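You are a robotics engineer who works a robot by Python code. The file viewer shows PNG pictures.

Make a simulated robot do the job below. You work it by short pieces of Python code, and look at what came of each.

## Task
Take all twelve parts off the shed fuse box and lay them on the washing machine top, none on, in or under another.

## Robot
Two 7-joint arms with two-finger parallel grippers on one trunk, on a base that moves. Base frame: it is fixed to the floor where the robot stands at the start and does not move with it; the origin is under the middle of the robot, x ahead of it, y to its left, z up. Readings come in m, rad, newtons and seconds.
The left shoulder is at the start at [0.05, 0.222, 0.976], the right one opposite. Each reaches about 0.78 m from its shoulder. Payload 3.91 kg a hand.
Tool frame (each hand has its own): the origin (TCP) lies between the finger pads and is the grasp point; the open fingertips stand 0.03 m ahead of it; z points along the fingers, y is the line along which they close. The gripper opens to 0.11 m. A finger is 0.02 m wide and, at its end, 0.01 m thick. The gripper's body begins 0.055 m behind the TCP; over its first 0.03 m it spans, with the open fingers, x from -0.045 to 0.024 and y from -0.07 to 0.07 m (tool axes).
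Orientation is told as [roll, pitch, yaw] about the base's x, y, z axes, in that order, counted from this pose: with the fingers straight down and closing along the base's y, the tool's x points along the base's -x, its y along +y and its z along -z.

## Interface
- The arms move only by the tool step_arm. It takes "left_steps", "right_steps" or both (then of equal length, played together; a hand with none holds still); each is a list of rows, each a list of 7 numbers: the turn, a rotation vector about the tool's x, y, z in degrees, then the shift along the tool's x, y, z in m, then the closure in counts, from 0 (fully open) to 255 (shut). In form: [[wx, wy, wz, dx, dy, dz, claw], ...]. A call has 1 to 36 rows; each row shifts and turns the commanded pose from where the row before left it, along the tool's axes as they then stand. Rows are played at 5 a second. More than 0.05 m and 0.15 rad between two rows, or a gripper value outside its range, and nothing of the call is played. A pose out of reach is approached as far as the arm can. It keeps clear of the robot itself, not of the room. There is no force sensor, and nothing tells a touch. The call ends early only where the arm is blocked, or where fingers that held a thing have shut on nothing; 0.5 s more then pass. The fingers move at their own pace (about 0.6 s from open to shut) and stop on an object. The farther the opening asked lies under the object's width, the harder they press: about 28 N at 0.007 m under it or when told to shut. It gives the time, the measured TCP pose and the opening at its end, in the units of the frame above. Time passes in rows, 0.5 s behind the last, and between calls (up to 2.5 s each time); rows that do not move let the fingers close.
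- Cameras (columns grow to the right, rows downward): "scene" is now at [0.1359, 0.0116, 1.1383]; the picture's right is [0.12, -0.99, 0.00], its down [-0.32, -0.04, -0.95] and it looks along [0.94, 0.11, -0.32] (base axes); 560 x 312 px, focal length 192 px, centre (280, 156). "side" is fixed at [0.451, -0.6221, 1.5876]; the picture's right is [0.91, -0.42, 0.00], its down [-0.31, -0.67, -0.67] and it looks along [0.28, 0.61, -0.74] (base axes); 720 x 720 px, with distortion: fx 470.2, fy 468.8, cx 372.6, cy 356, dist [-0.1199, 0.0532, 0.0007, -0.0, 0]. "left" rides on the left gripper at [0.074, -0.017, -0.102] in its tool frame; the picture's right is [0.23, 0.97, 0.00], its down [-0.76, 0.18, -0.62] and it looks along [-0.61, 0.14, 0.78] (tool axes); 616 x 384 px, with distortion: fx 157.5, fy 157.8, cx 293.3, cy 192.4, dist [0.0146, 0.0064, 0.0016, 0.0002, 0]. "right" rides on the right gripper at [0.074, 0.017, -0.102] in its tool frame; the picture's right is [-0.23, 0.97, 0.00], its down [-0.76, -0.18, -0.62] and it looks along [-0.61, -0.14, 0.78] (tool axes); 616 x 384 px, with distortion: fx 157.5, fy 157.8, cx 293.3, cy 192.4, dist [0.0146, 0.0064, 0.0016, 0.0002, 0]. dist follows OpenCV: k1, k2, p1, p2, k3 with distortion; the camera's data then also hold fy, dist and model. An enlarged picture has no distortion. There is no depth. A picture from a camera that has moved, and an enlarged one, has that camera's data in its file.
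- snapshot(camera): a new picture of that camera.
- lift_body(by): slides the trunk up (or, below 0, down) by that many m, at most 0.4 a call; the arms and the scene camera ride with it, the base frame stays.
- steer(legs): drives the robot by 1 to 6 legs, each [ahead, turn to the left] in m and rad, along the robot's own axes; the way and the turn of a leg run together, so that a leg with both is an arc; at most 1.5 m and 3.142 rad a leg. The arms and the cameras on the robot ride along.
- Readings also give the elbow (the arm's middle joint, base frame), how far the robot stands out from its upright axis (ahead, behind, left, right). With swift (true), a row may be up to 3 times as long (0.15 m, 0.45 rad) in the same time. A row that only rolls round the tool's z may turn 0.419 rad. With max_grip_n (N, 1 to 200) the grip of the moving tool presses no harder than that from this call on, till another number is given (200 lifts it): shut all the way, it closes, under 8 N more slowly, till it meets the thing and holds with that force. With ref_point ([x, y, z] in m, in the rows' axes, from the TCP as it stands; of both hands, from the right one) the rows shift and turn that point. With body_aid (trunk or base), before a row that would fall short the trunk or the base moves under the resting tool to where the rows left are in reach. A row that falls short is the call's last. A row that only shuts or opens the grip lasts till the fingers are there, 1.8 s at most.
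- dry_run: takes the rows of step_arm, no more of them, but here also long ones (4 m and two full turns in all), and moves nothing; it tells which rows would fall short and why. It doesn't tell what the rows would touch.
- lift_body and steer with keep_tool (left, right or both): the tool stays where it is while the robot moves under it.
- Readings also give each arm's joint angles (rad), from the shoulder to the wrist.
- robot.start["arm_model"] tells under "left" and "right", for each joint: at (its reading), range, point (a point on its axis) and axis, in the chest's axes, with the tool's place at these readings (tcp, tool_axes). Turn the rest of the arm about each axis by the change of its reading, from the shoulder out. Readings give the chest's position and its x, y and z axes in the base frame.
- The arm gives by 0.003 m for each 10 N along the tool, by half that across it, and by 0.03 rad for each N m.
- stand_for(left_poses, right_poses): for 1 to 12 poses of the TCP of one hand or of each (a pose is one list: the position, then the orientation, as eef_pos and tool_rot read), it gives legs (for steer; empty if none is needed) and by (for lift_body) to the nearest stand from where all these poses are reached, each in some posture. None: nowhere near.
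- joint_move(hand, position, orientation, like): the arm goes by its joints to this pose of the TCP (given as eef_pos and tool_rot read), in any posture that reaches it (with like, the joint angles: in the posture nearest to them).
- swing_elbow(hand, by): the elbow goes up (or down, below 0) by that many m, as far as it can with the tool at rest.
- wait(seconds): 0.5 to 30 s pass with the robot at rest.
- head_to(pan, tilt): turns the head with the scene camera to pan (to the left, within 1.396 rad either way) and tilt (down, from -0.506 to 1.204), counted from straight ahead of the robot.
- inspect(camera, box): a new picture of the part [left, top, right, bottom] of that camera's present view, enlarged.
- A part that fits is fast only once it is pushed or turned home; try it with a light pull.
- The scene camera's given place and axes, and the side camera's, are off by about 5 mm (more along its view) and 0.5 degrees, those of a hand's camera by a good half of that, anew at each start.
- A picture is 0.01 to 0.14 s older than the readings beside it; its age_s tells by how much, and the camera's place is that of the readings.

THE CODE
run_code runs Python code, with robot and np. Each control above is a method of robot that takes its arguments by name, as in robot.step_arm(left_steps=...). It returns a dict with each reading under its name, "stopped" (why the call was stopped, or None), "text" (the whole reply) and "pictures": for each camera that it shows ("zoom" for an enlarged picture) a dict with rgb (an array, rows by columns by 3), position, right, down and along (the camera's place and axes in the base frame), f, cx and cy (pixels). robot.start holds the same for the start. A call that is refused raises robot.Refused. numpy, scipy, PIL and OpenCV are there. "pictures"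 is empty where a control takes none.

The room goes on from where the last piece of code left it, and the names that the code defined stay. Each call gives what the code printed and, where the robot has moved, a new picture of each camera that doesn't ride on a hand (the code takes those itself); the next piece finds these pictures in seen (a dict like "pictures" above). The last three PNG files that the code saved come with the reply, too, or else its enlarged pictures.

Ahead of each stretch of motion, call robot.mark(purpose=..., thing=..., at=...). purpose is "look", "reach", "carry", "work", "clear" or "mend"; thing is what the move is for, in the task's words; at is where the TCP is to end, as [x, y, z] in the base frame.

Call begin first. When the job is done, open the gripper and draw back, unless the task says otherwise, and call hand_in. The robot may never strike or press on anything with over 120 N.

Request:
begin()

```text
The code runs in /workdir/runs/start0.
t: 0.0
left_eef_pos: [0.3601, 0.1825, 1.0847]
left_tool_rot: [0.0, 0.0, 0.003]
left_width: 0.11
left_joint angles: [2.328, 0.702, -1.559, 1.621, 2.22, -2.011, 1.075]
left_elbow: [0.2258, 0.4006, 1.1417]
right_eef_pos: [0.3845, -0.1248, 1.1004]
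right_tool_rot: [0.002, -0.001, -0.002]
right_width: 0.11
right_joint angles: [2.29, 0.494, -1.518, 1.433, -0.949, 2.011, -2.039]
right_elbow: [0.2529, -0.3442, 1.1555]
trunk travel left (down, up): [-0.218, 0.264]
robot x, y, heading: [-0.001, 0.0022, 0.002]
stands out: [0.429, 0.293, 0.461, 0.409]
chest position: [0.0002, 0.0004, 0.977]
chest axes: [[1.0, 0.0, 0.0], [0.0, 1.0, 0.0], [0.0, 0.0, 1.0]]
head pan, tilt: [0.12, 0.328]
at 0 s; pictures: scene, side
```

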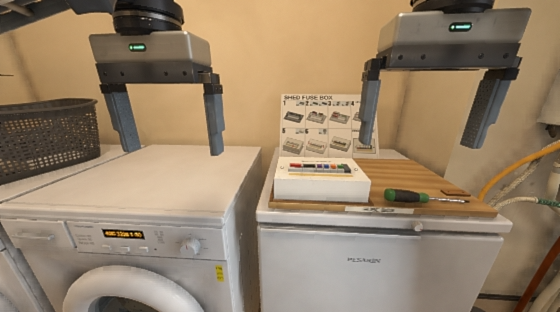

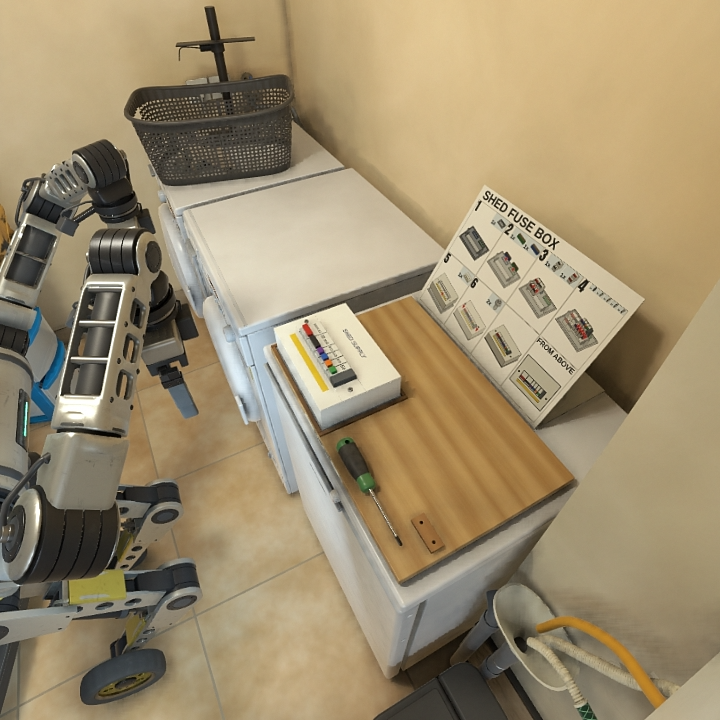

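```python
from PIL import Image
import cv2
def sv(p,name,scale=1):
    im=Image.fromarray(p['rgb'])
    if scale!=1: im=im.resize((int(im.width*scale),int(im.height*scale)),Image.LANCZOS)
    im.save(name)
a=robot.inspect(camera='side',box=[410,180,660,430]); print(a['text']); sv(a['pictures']['zoom'],'a.png',1.5)
print({k:v for k,v in a['pictures']['zoom'].items() if k!='rgb'}, a['pictures']['zoom']['rgb'].shape)
b=robot.inspect(camera='side',box=[265,290,415,440]); sv(b['pictures']['zoom'],'b.png',1.5)
c=robot.inspect(camera='scene',box=[265,85,395,165]); sv(c['pictures']['zoom'],'c.png',2)
print(robot.start.keys()); print(robot.start['arm_model'])
```

```text
2.71 times; it has an f, cx and cy of its own
{'position': array([ 0.451 , -0.6221,  1.5876]), 'right': array([ 0.9078, -0.4194,  0.    ]), 'down': array([-0.3095, -0.6699, -0.6748]), 'along': array([ 0.283 ,  0.6126, -0.738 ]), 'f': 1274.7, 'cx': -101.8, 'cy': 507.8, 'age_s': 0.052} (720, 720, 3)
dict_keys(['stopped', 'text', 't', 'left_eef_pos', 'left_tool_rot', 'left_width', 'left_joint angles', 'left_elbow', 'right_eef_pos', 'right_tool_rot', 'right_width', 'right_joint angles', 'right_elbow', 'trunk travel left (down, up)', 'robot x, y, heading', 'stands out', 'chest position', 'chest axes', 'head pan, tilt', 'pictures', 'arm_model'])
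{'left': {'at': [2.32809, 0.70162, -1.55806, 1.62141, 2.21954, -2.0101, 1.07495], 'range': [[-1.15192, 2.96706], [-0.40143, 2.56563], [-2.56563, 2.56563], [0.03491, 2.51327], [-2.86234, 2.86234], [-2.00713, 2.00713], [-3.00197, 3.00197]], 'point': [[0.05, 0.1578, 0.0], [0.05, 0.2222, 0.0], [0.0996, 0.2799, 0.0469], [0.2244, 0.399, 0.1652], [0.2757, 0.3378, 0.2154], [0.3602, 0.1821, 0.2987], [0.3602, 0.1821, 0.2437]], 'axis': [[0.0, -1.0, 0.0], [-0.687, 0.0, 0.7267], [-0.5551, -0.6454, -0.5248], [0.6929, -0.0097, -0.7209], [-0.4315, 0.7954, -0.4255], [-0.8789, -0.477, -0.0002], [-0.0003, 0.0001, 1.0]], 'slides': [False, False, False, False, False, False, False], 'tcp': [0.3603, 0.182, 0.1087], 'tool_axes': [[-1.0, -0.0013, -0.0003], [-0.0013, 1.0, -0.0001], [0.0003, -0.0001, -1.0]]}, 'right': {'at': [2.29005, 0.49375, -1.51826, 1.43379, -0.94963, 2.00992, -2.03802], 'range': [[-1.15192, 2.96706], [-0.40143, 2.56563], [-2.56563, 2.56563], [0.03491, 2.51327], [-2.86234, 2.86234], [-2.00713, 2.00713], [-3.00197, 3.00197]], 'point': [[0.05, -0.1578, 0.0], [0.05, -0.2222, 0.0], [0.1091, -0.2645, 0.0518], [0.2536, -0.3457, 0.1797], [0.3035, -0.2832, 0.2296], [0.3836, -0.1252, 0.3132], [0.3837, -0.1251, 0.2582]], 'axis': [[0.0, -1.0, 0.0], [0.6588, 0.0, -0.7523], [0.6625, -0.4739, 0.5801], [-0.6766, -0.0462, 0.7349], [0.409, 0.8064, 0.4272], [-0.8917, 0.4526, -0.0005], [0.0015, 0.0018, -1.0]], 'slides': [False, False, False, False, False, False, False], 'tcp': [0.3839, -0.1249, 0.1232], 'tool_axes': [[-1.0, 0.0024, -0.0015], [0.0023, 1.0, 0.0018], [0.0015, 0.0018, -1.0]]}}
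at 0 s; pictures: a.png, b.png, c.png
```

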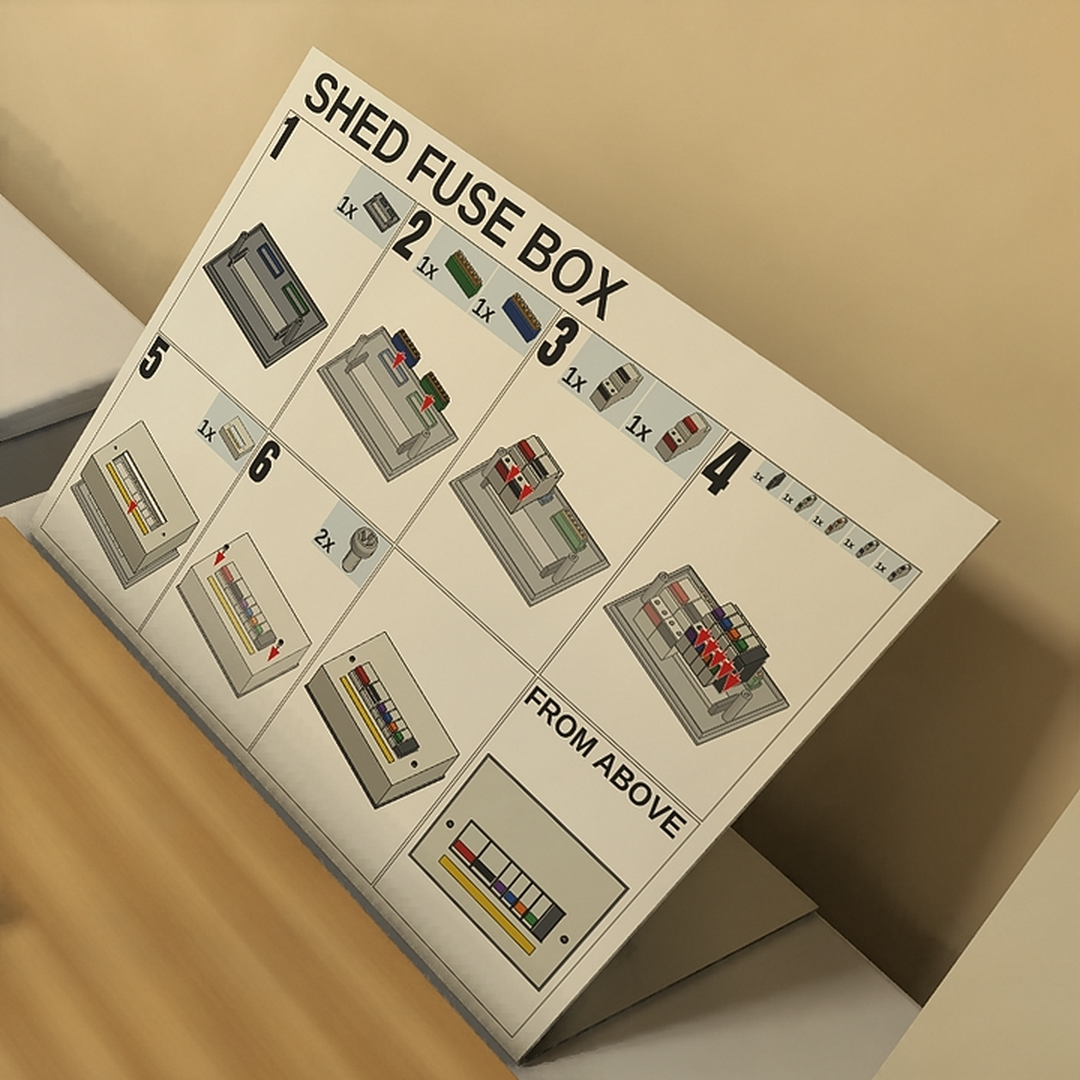

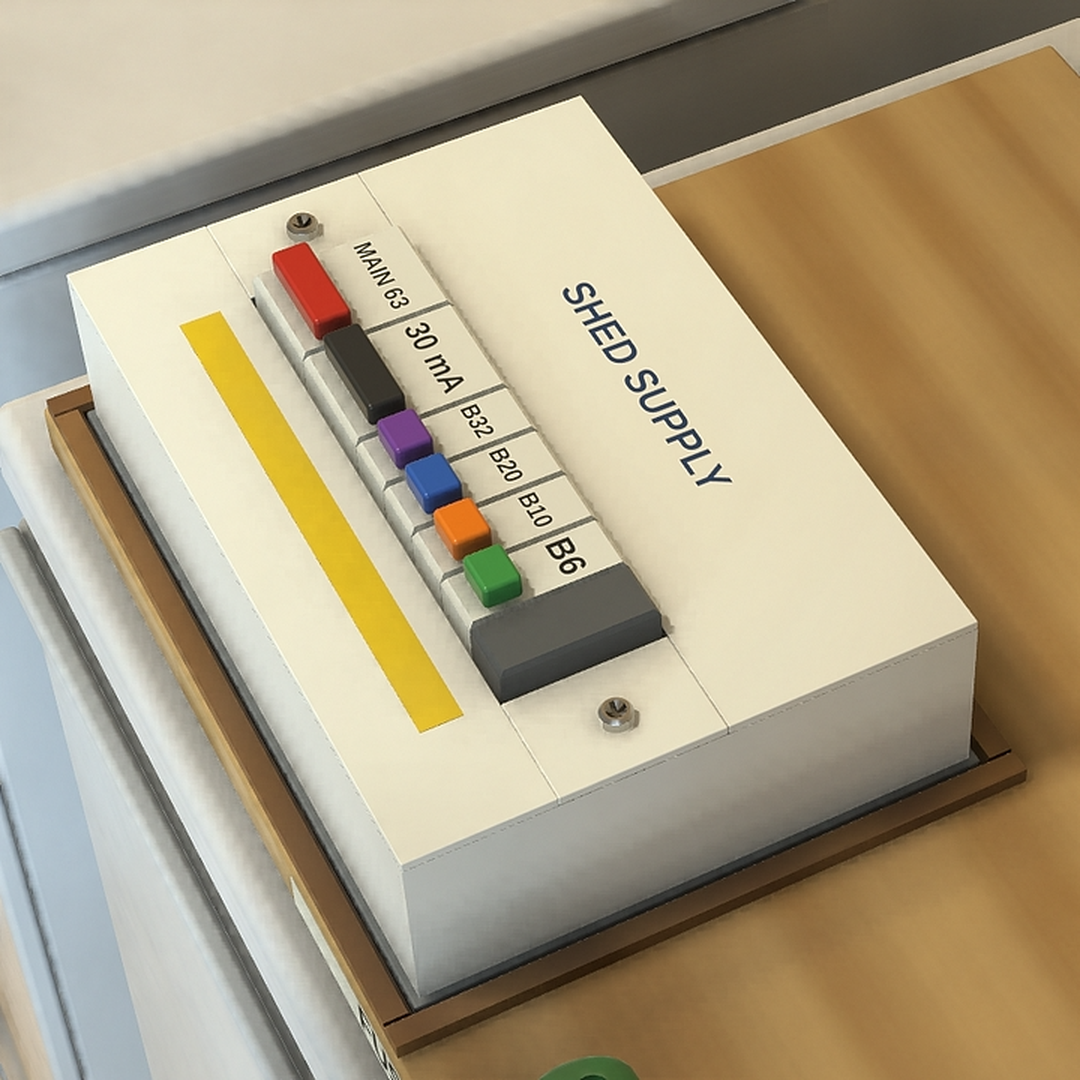

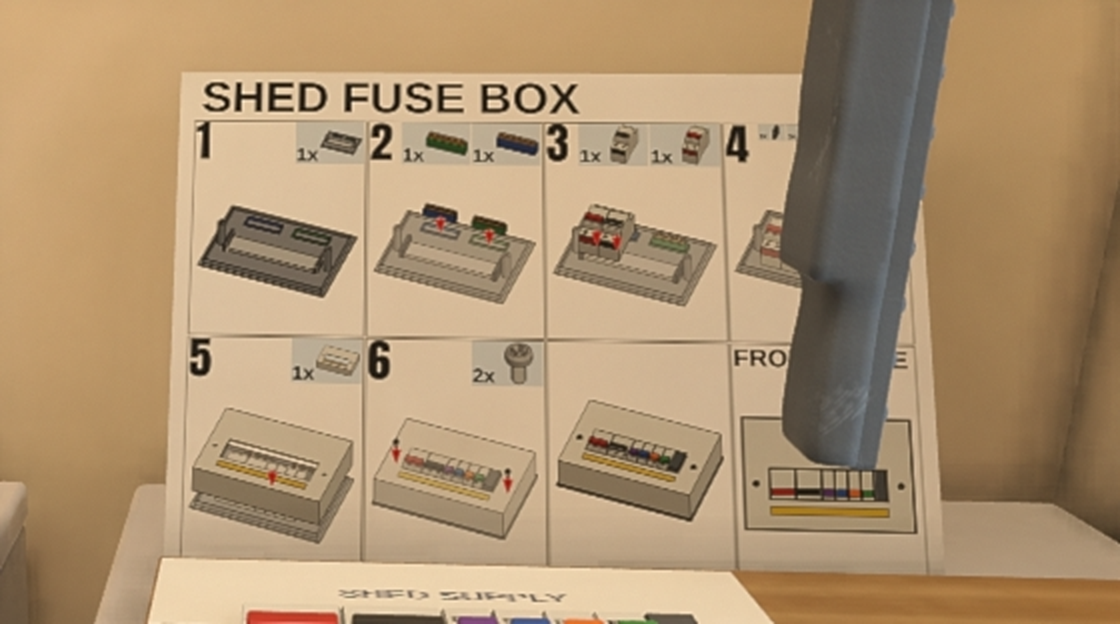

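```python
def zoom(cam,box,name,scale=1.3):
    p=robot.inspect(camera=cam,box=box)['pictures']['zoom']; sv(p,name,scale); return p
zoom('side',[450,205,550,305],'a.png',1.5)
zoom('side',[505,245,625,365],'b.png',1.5)
zoom('side',[320,425,460,565],'c.png',1.5)
```

```text
at 0 s; pictures: a.png, b.png, c.png
```

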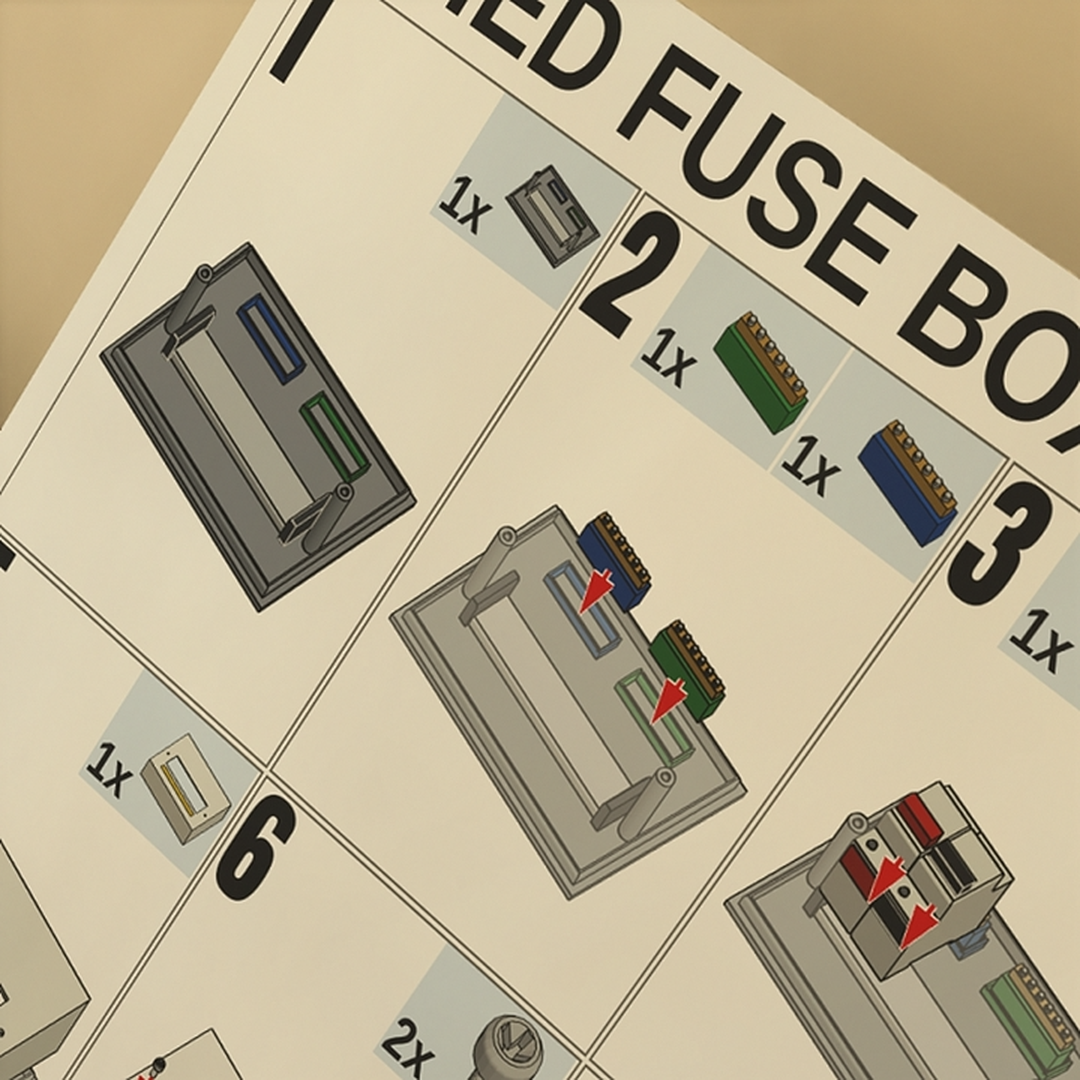

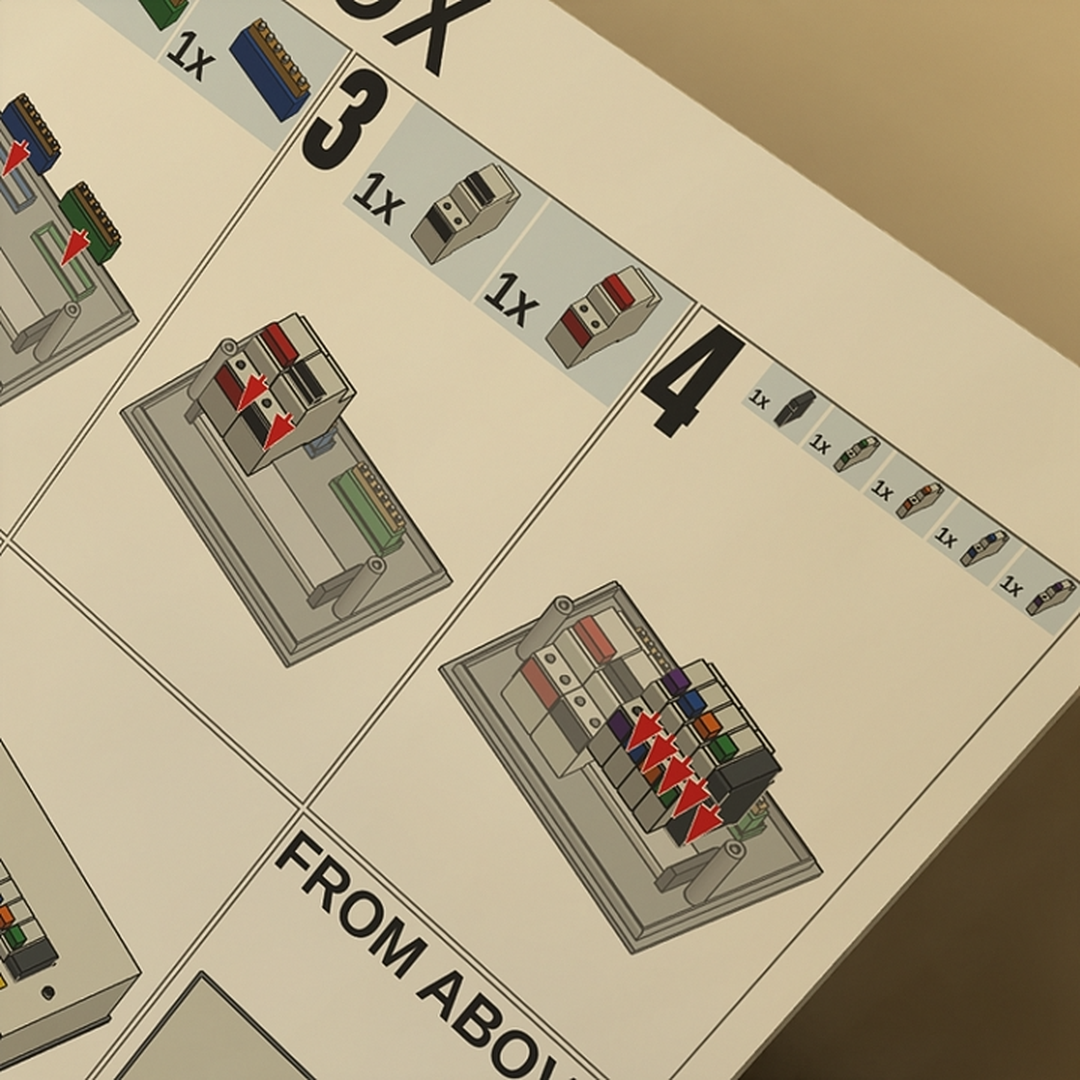

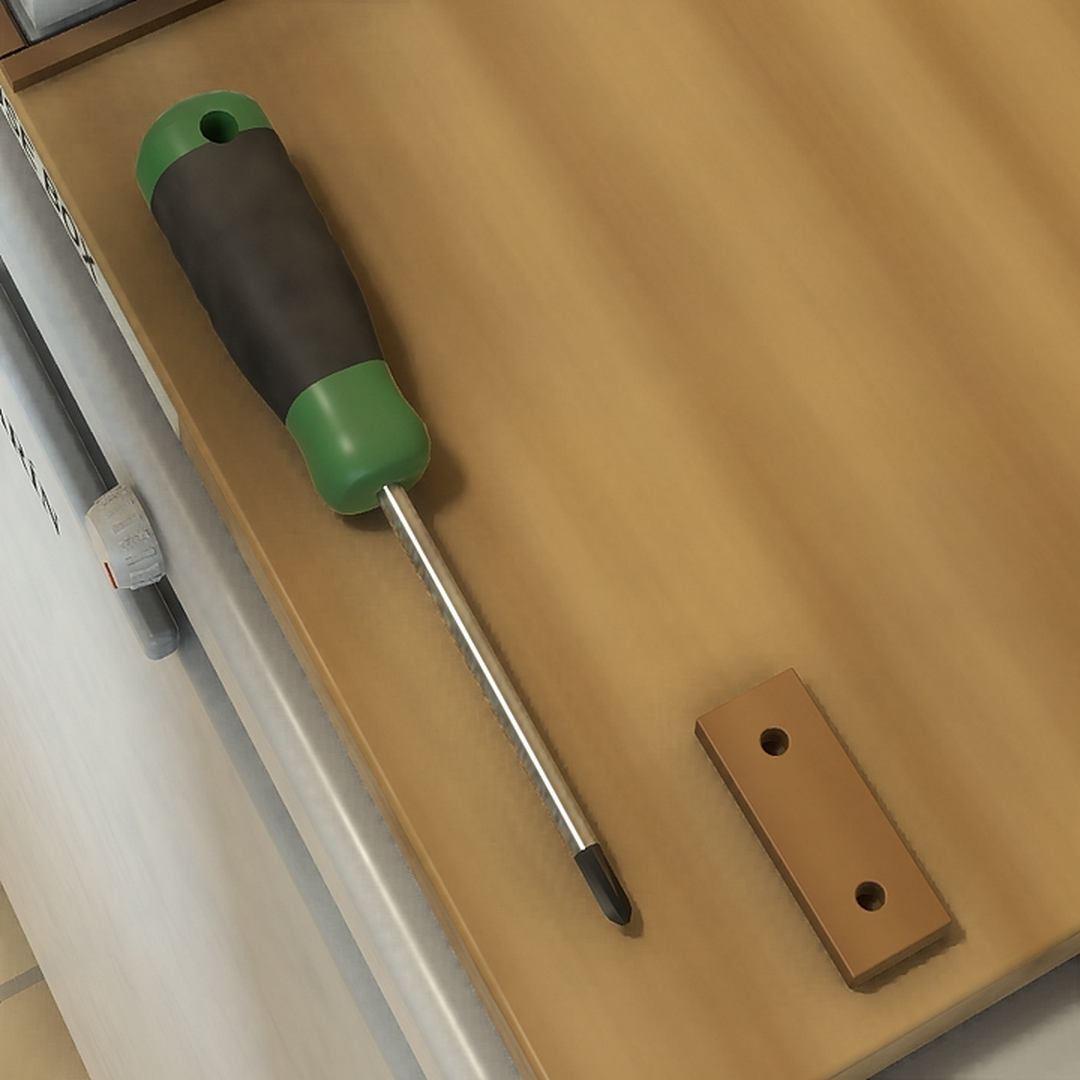

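```python
L=robot.snapshot(camera='left')['pictures']['left']; R=robot.snapshot(camera='right')['pictures']['right']
sv(L,'a.png',2); sv(R,'b.png',2)
for p in (L,R,seen['scene'] if 'seen' in globals() and seen else robot.start['pictures']['scene']): print({k:v for k,v in p.items() if k!='rgb'})
zs=zoom('scene',[250,140,510,240],'c.png',2.5)
```

```text
{'position': array([0.2858, 0.1629, 1.1875]), 'right': array([-0.2284,  0.9735,  0.    ]), 'down': array([0.7614, 0.1786, 0.6232]), 'along': array([ 0.6068,  0.1423, -0.7821]), 'f': 157.5, 'cx': 293.3, 'cy': 192.4, 'fy': 157.8, 'dist': array([0.0146, 0.0064, 0.0016, 0.0002, 0.    ]), 'model': 'radial', 'age_s': 0.034}
{'position': array([ 0.3099, -0.1075,  1.2015]), 'right': array([0.2297, 0.9733, 0.0022]), 'down': array([ 0.7598, -0.1807,  0.6246]), 'along': array([ 0.6083, -0.1418, -0.7809]), 'f': 157.5, 'cx': 293.3, 'cy': 192.4, 'fy': 157.8, 'dist': array([0.0146, 0.0064, 0.0016, 0.0002, 0.    ]), 'model': 'radial', 'age_s': 0.043}
{'position': array([0.1359, 0.0116, 1.1383]), 'right': array([ 0.1201, -0.9928,  0.    ]), 'down': array([-0.3207, -0.0388, -0.9464]), 'along': array([ 0.9395,  0.1137, -0.323 ]), 'f': 192.3, 'cx': 280.0, 'cy': 156.0, 'age_s': 0.048}
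at 0 s; pictures: a.png, b.png, c.png
```

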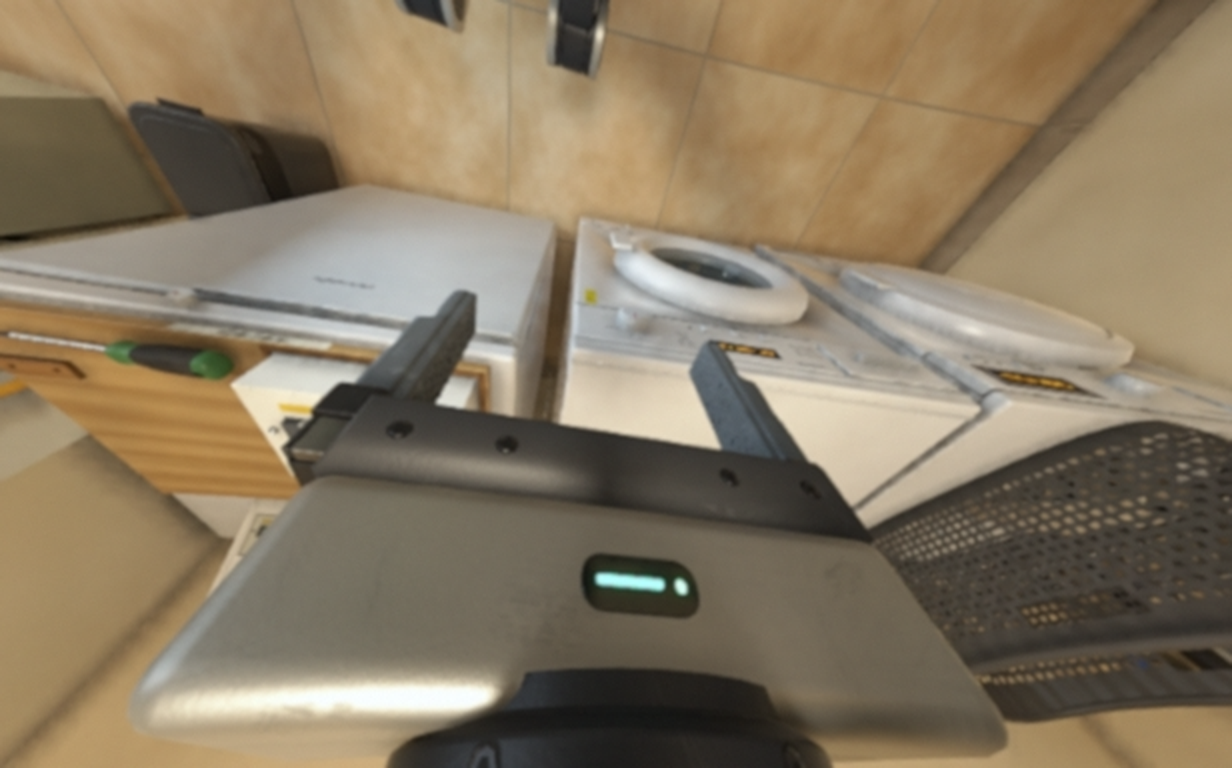

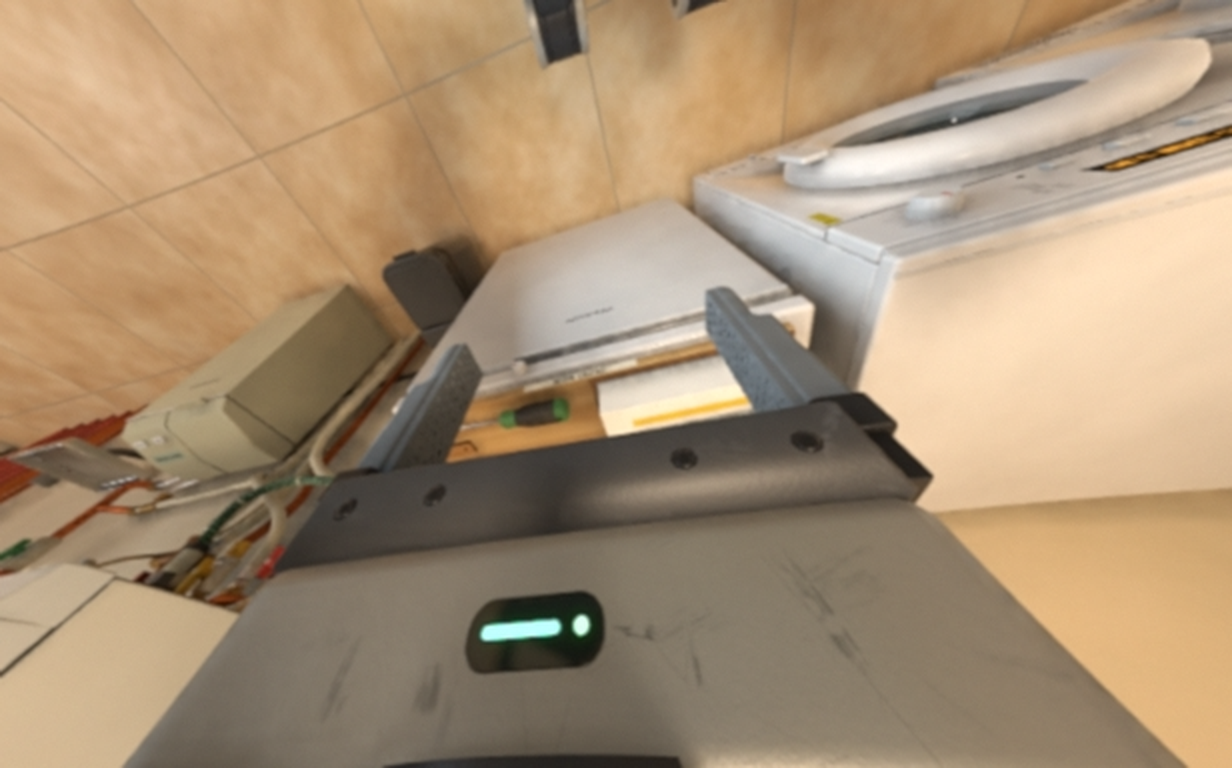

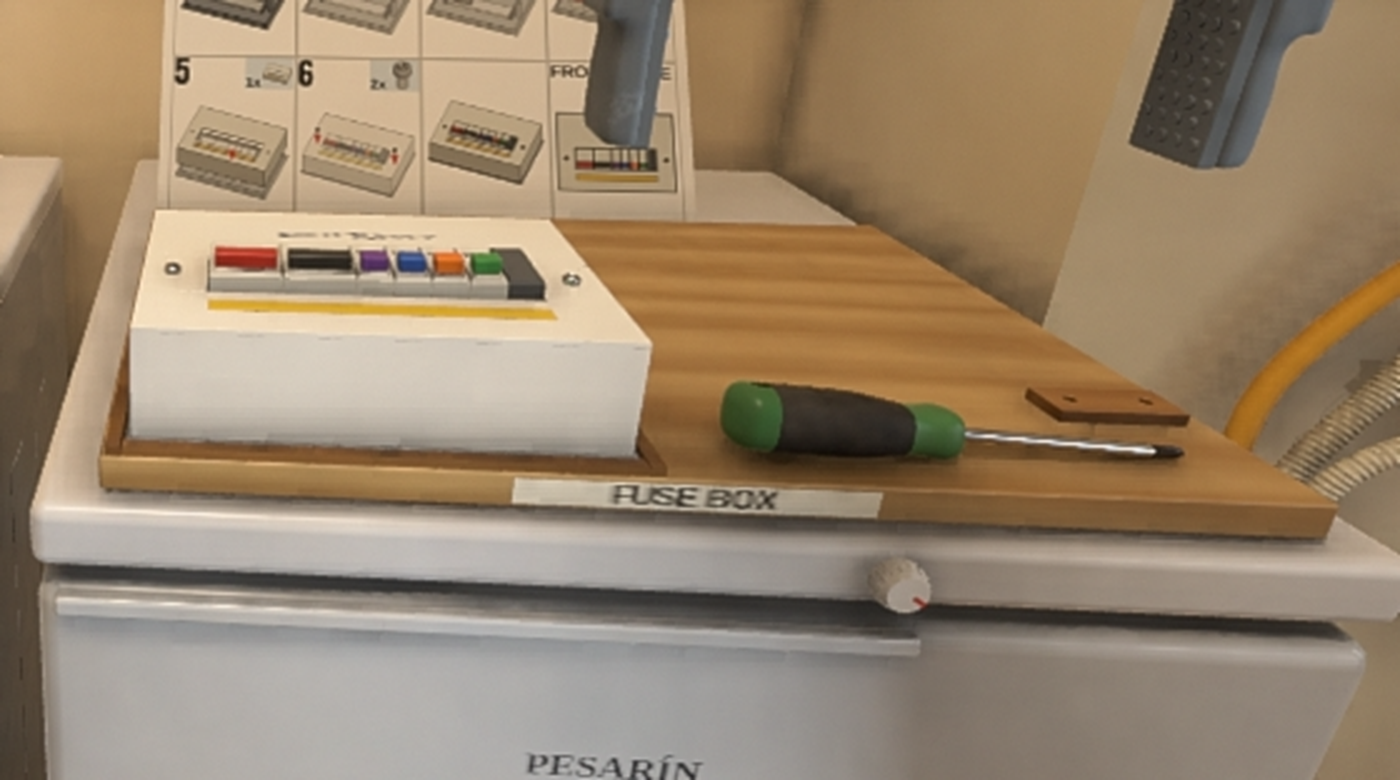

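```python
from scipy.spatial.transform import Rotation as Rot
np.set_printoptions(precision=4,suppress=True,linewidth=150)
def ray(p,u,v):
    fx=p['f']; fy=p.get('fy',fx)
    if 'dist' in p and p['dist'] is not None:
        K=np.array([[fx,0,p['cx']],[0,fy,p['cy']],[0,0,1]])
        x,y=cv2.undistortPointsIter(np.array([[[u,v]]],float),K,np.array(p['dist']),None,None,(3,100,1e-9))[0,0]
    else: x=(u-p['cx'])/fx; y=(v-p['cy'])/fy
    d=x*np.array(p['right'])+y*np.array(p['down'])+np.array(p['along'])
    return np.array(p['position']),d/np.linalg.norm(d)
def proj(p,X):
    X=np.atleast_2d(X)-p['position']; c=np.stack([X@p['right'],X@p['down'],X@p['along']],1)
    fx=p['f']; fy=p.get('fy',fx)
    K=np.array([[fx,0,p['cx']],[0,fy,p['cy']],[0,0,1]])
    return cv2.projectPoints(c,np.zeros(3),np.zeros(3),K,np.array(p.get('dist',np.zeros(5)),float))[0][:,0].squeeze()
def tri(rs):
    A=np.zeros((3,3));b=np.zeros(3)
    for o,d in rs:
        M=np.eye(3)-np.outer(d,d);A+=M;b+=M@o
    X=np.linalg.solve(A,b)
    return X,[round(float(np.linalg.norm(np.cross(X-o,d)))*1000,1) for o,d in rs]
def onz(p,u,v,z):
    o,d=ray(p,u,v); return o+d*(z-o[2])/d[2]
zb=b['pictures']['zoom']  # side box, shown 1.5x
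zd=robot.inspect(camera='side',box=[320,425,460,565])['pictures']['zoom']
def r_(p,uv,s): return ray(p,(uv[0]+.5)/s-.5,(uv[1]+.5)/s-.5)
print(zs['rgb'].shape)
pts={'FL':((67,275),(131,327)),'FR':((401,866),(652,345)),'BR':((977,623),(551,220)),'BL':((581,96),(157,210)),
'sL':((302,222),(173,267)),'sR':((616,710),(571,278)),'FRbot':((415,1005),(635,455))}
for k,(s1,s2) in pts.items(): print(k,*tri([r_(zb,s1,1.5),r_(zs,s2,2.5)]))
pts={'tip':((626,925),(1184,453)),'neck':((391,489),(965,435)),'h1':((774,742),(1071,399)),'h2':((870,895),(1146,401))}
for k,(s1,s2) in pts.items(): print(k,*tri([r_(zd,s1,1.5),r_(zs,s2,2.5)]))
S=robot.start['pictures']['side']; C=robot.start['pictures']['scene']
zw=zoom('side',[160,130,460,430],'a.png',1.5); zwc=zoom('scene',[0,110,280,260],'b.png',2.5)
```

```text
(312, 560, 3)
FL [0.5541 0.0749 0.9352] [2.5, 2.5]
FR [ 0.5687 -0.1541  0.9331] [2.2, 2.2]
BR [ 0.7275 -0.1463  0.9353] [1.8, 1.8]
BL [0.7135 0.0832 0.9363] [2.3, 2.3]
sL [0.62   0.0635 0.9387] [2.0, 2.0]
sR [ 0.6329 -0.1347  0.9372] [2.2, 2.2]
FRbot [ 0.5676 -0.1552  0.8774] [3.2, 3.2]
tip [ 0.6005 -0.4047  0.8781] [1.8, 1.8]
neck [ 0.5938 -0.3046  0.8858] [0.0, 0.0]
h1 [ 0.6448 -0.385   0.8801] [1.6, 1.6]
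h2 [ 0.6471 -0.4207  0.8802] [1.6, 1.6]
at 0 s; pictures: a.png, b.png
```

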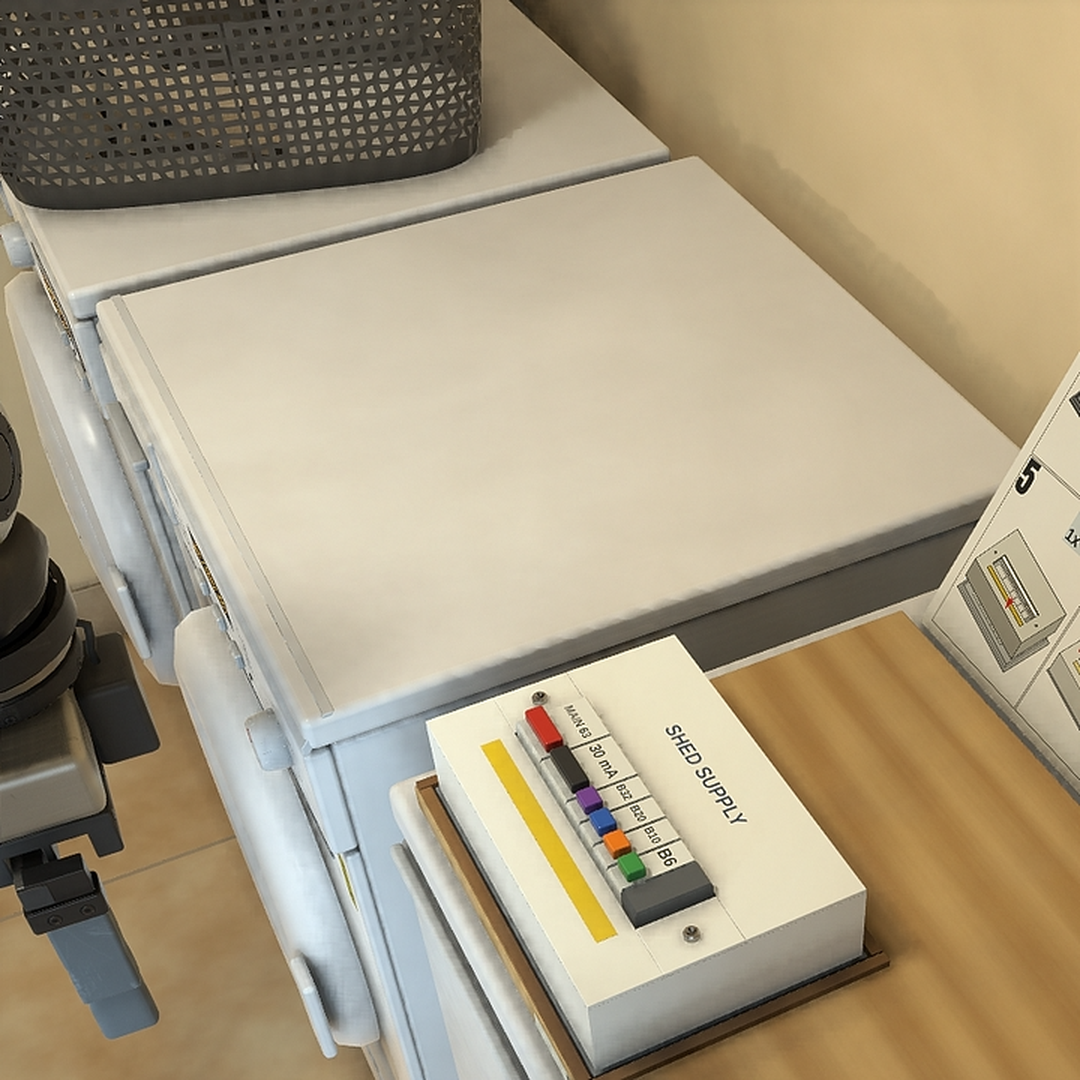

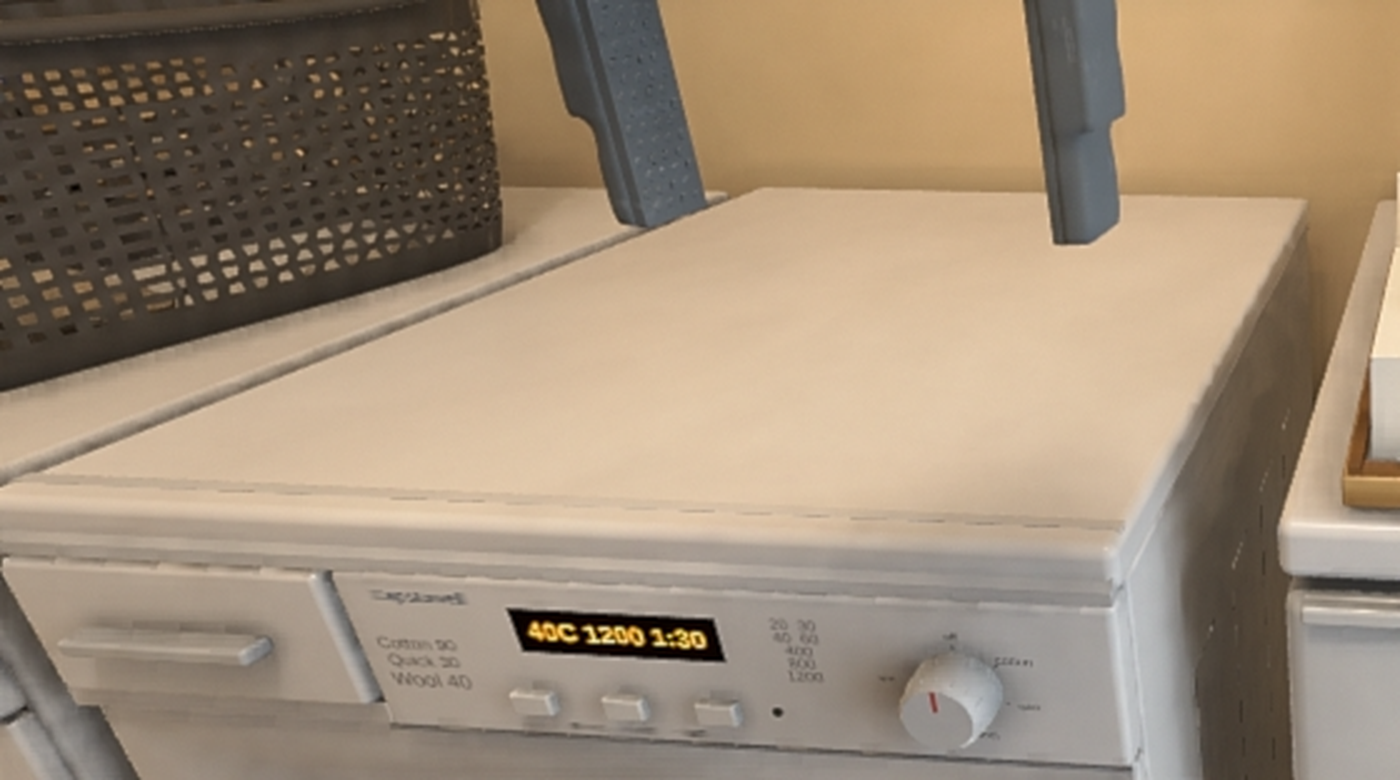

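```python
pts={'WFR':((331,712),(1122,524)),'WFL':((121,296),(38,473)),'WBL':((696,157),(763,188))}
for k,(s1,s2) in pts.items(): print(k,*tri([r_(zw,s1,1.5),r_(zwc,s2,2.5)]))
print(onz(zwc,1305/2.5,200/2.5,0.86))
print('board corners',tri([r_(zb,(1049,46),1.5),r_(zs,(157,210),2.5)]))
print(tri([ray(S,400,583),r_(zs,(1335,503),2.5)]), tri([ray(S,575,479),r_(zs,(872,226),2.5)]))
z1=zoom('side',[292,306,322,336],'a.png',1); z2=zoom('side',[335,374,365,404],'b.png',1)
z3=zoom('scene',[378,175,478,215],'c.png',2.5)
```

```text
WFR [0.5127 0.1912 0.8587] [2.9, 2.9]
WFL [0.4781 0.7569 0.8683] [0.5, 0.5]
WBL [1.0276 0.7955 0.8664] [2.5, 2.5]
[1.0772 0.2249 0.86  ]
board corners (array([0.8854, 0.1052, 0.877 ]), [1.9, 1.9])
(array([ 0.5762, -0.45  ,  0.8707]), [3.2, 3.2]) (array([ 0.92  , -0.429 ,  0.8742]), [2.8, 2.8])
at 0 s; pictures: a.png, b.png, c.png
```

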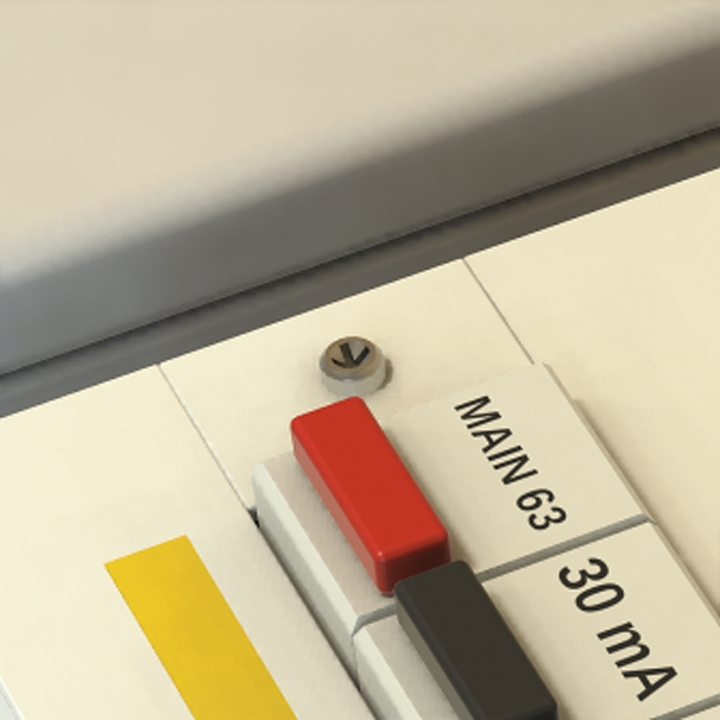

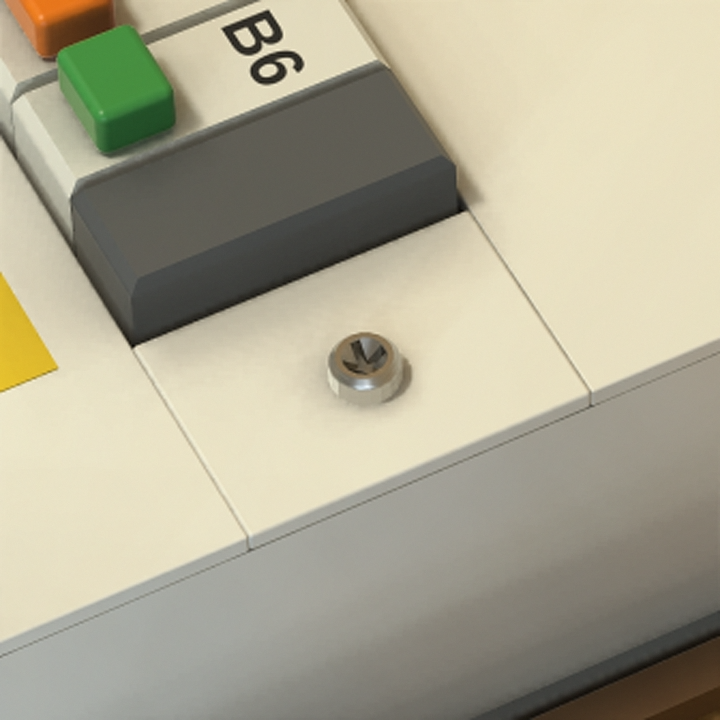

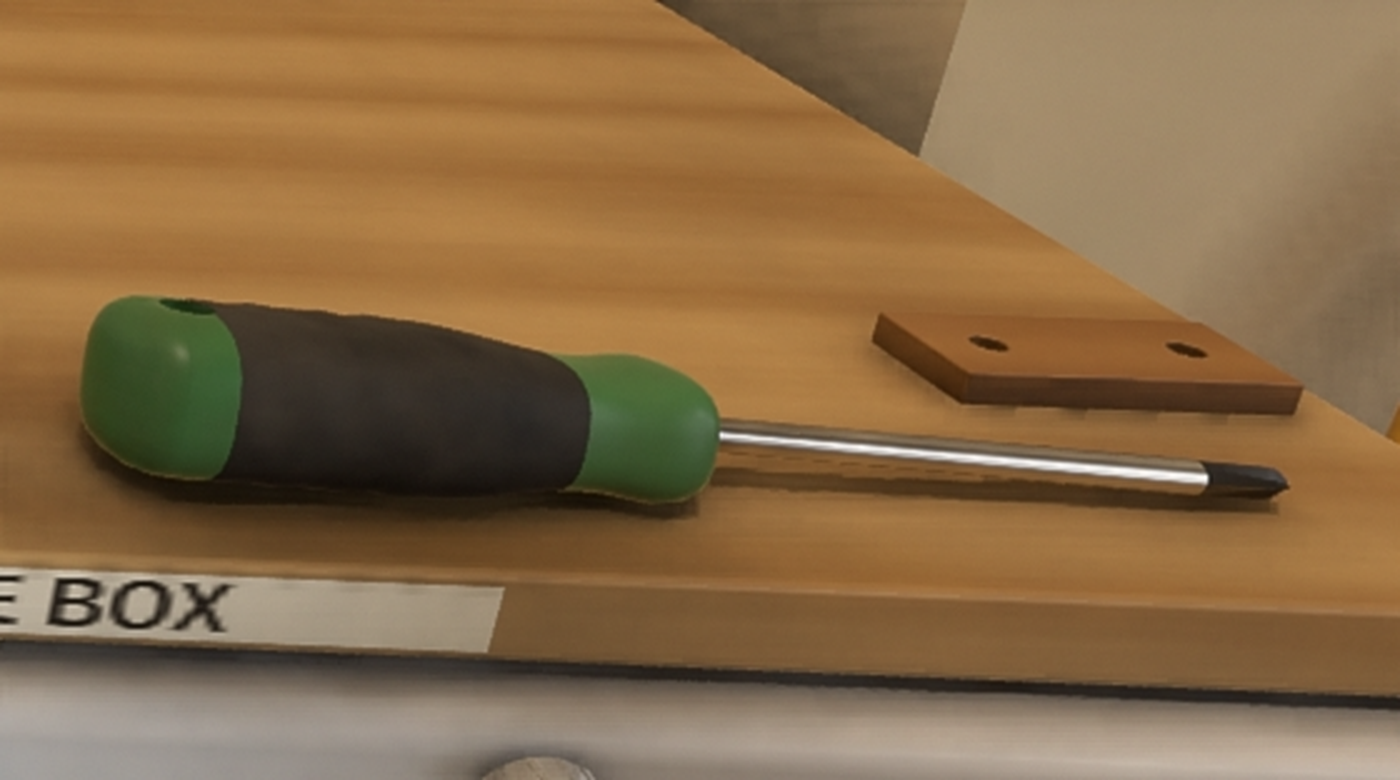

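```python
zl=zoom('side',[0,360,360,720],'a.png',1.5)
print('freezer foot FR',onz(S,392,680,0.03),'washer foot',onz(S,289,493,0.02))
print('wheel',onz(S,122,690,0.07),onz(S,165,672,0.08))
for uv in [(581,218),(555,224),(362,185),(755,247),(578,72),(440,25),(620,250),(805,295)]:
    print(uv,onz(L,uv[0]/2,uv[1]/2,0.03))
print('bin',onz(L,135/2,105/2,0.3),onz(R,385/2,268/2,0.3),onz(R,440/2,250/2,0.3))
AM=robot.start['arm_model']
def fk(hand,q):
    m=AM[hand]; Rm=np.eye(3); t=np.zeros(3); P=[];Ax=[]
    for i in range(7):
        p=np.array(m['point'][i]); a=np.array(m['axis'][i]); a=a/np.linalg.norm(a)
        P.append(Rm@p+t); Ax.append(Rm@a)
        Ri=Rot.from_rotvec(a*(q[i]-m['at'][i])).as_matrix()
        t=t+Rm@(p-Ri@p); Rm=Rm@Ri
    return Rm@np.array(m['tcp'])+t, Rm@np.array(m['tool_axes']).T, np.array(P), np.array(Ax)
for q4 in (0.035,0.3,0.6,1.0):
    q=np.array(AM['left']['at']);q[3]=q4
    _,_,P,_=fk('left',q); print(q4,np.linalg.norm(P[5]-P[1]))
print(robot.stand_for(left_poses=[[0.633,-0.135,1.11,0,0,0],[0.62,0.063,1.11,0,0,0],[0.69,-0.08,0.91,0,0,1.57]],right_poses=[[0.59,-0.27,0.9,0,0,1.57]])['text'])
```

```text
freezer foot FR [ 0.5752 -0.4842  0.03  ] washer foot [0.4975 0.1967 0.02  ]
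wheel [-0.1181 -0.2072  0.07  ] [ 0.0015 -0.2144  0.08  ]
(581, 218) [0.5039 0.195  0.03  ]
(555, 224) [0.5411 0.1145 0.03  ]
(362, 185) [ 0.5738 -0.4822  0.03  ]
(755, 247) [0.4561 0.8022 0.03  ]
(578, 72) [0.1772 0.1143 0.03  ]
(440, 25) [ 0.1804 -0.2266  0.03  ]
(620, 250) [0.5705 0.3497 0.03  ]
(805, 295) [0.5692 1.0813 0.03  ]
bin [ 0.477  -0.7303  0.3   ] [ 0.4729 -0.725   0.3   ] [ 0.4636 -0.5511  0.3   ]
0.035 0.5861469710171452
0.3 0.5849450828120506
0.6 0.5712210698040139
1.0 0.5330682127101983
legs: [[0.0, -0.588], [0.2704, 0.0], [0.0, 0.588]]
by: 0.1
at 0 s; pictures: scene, side, a.png
```

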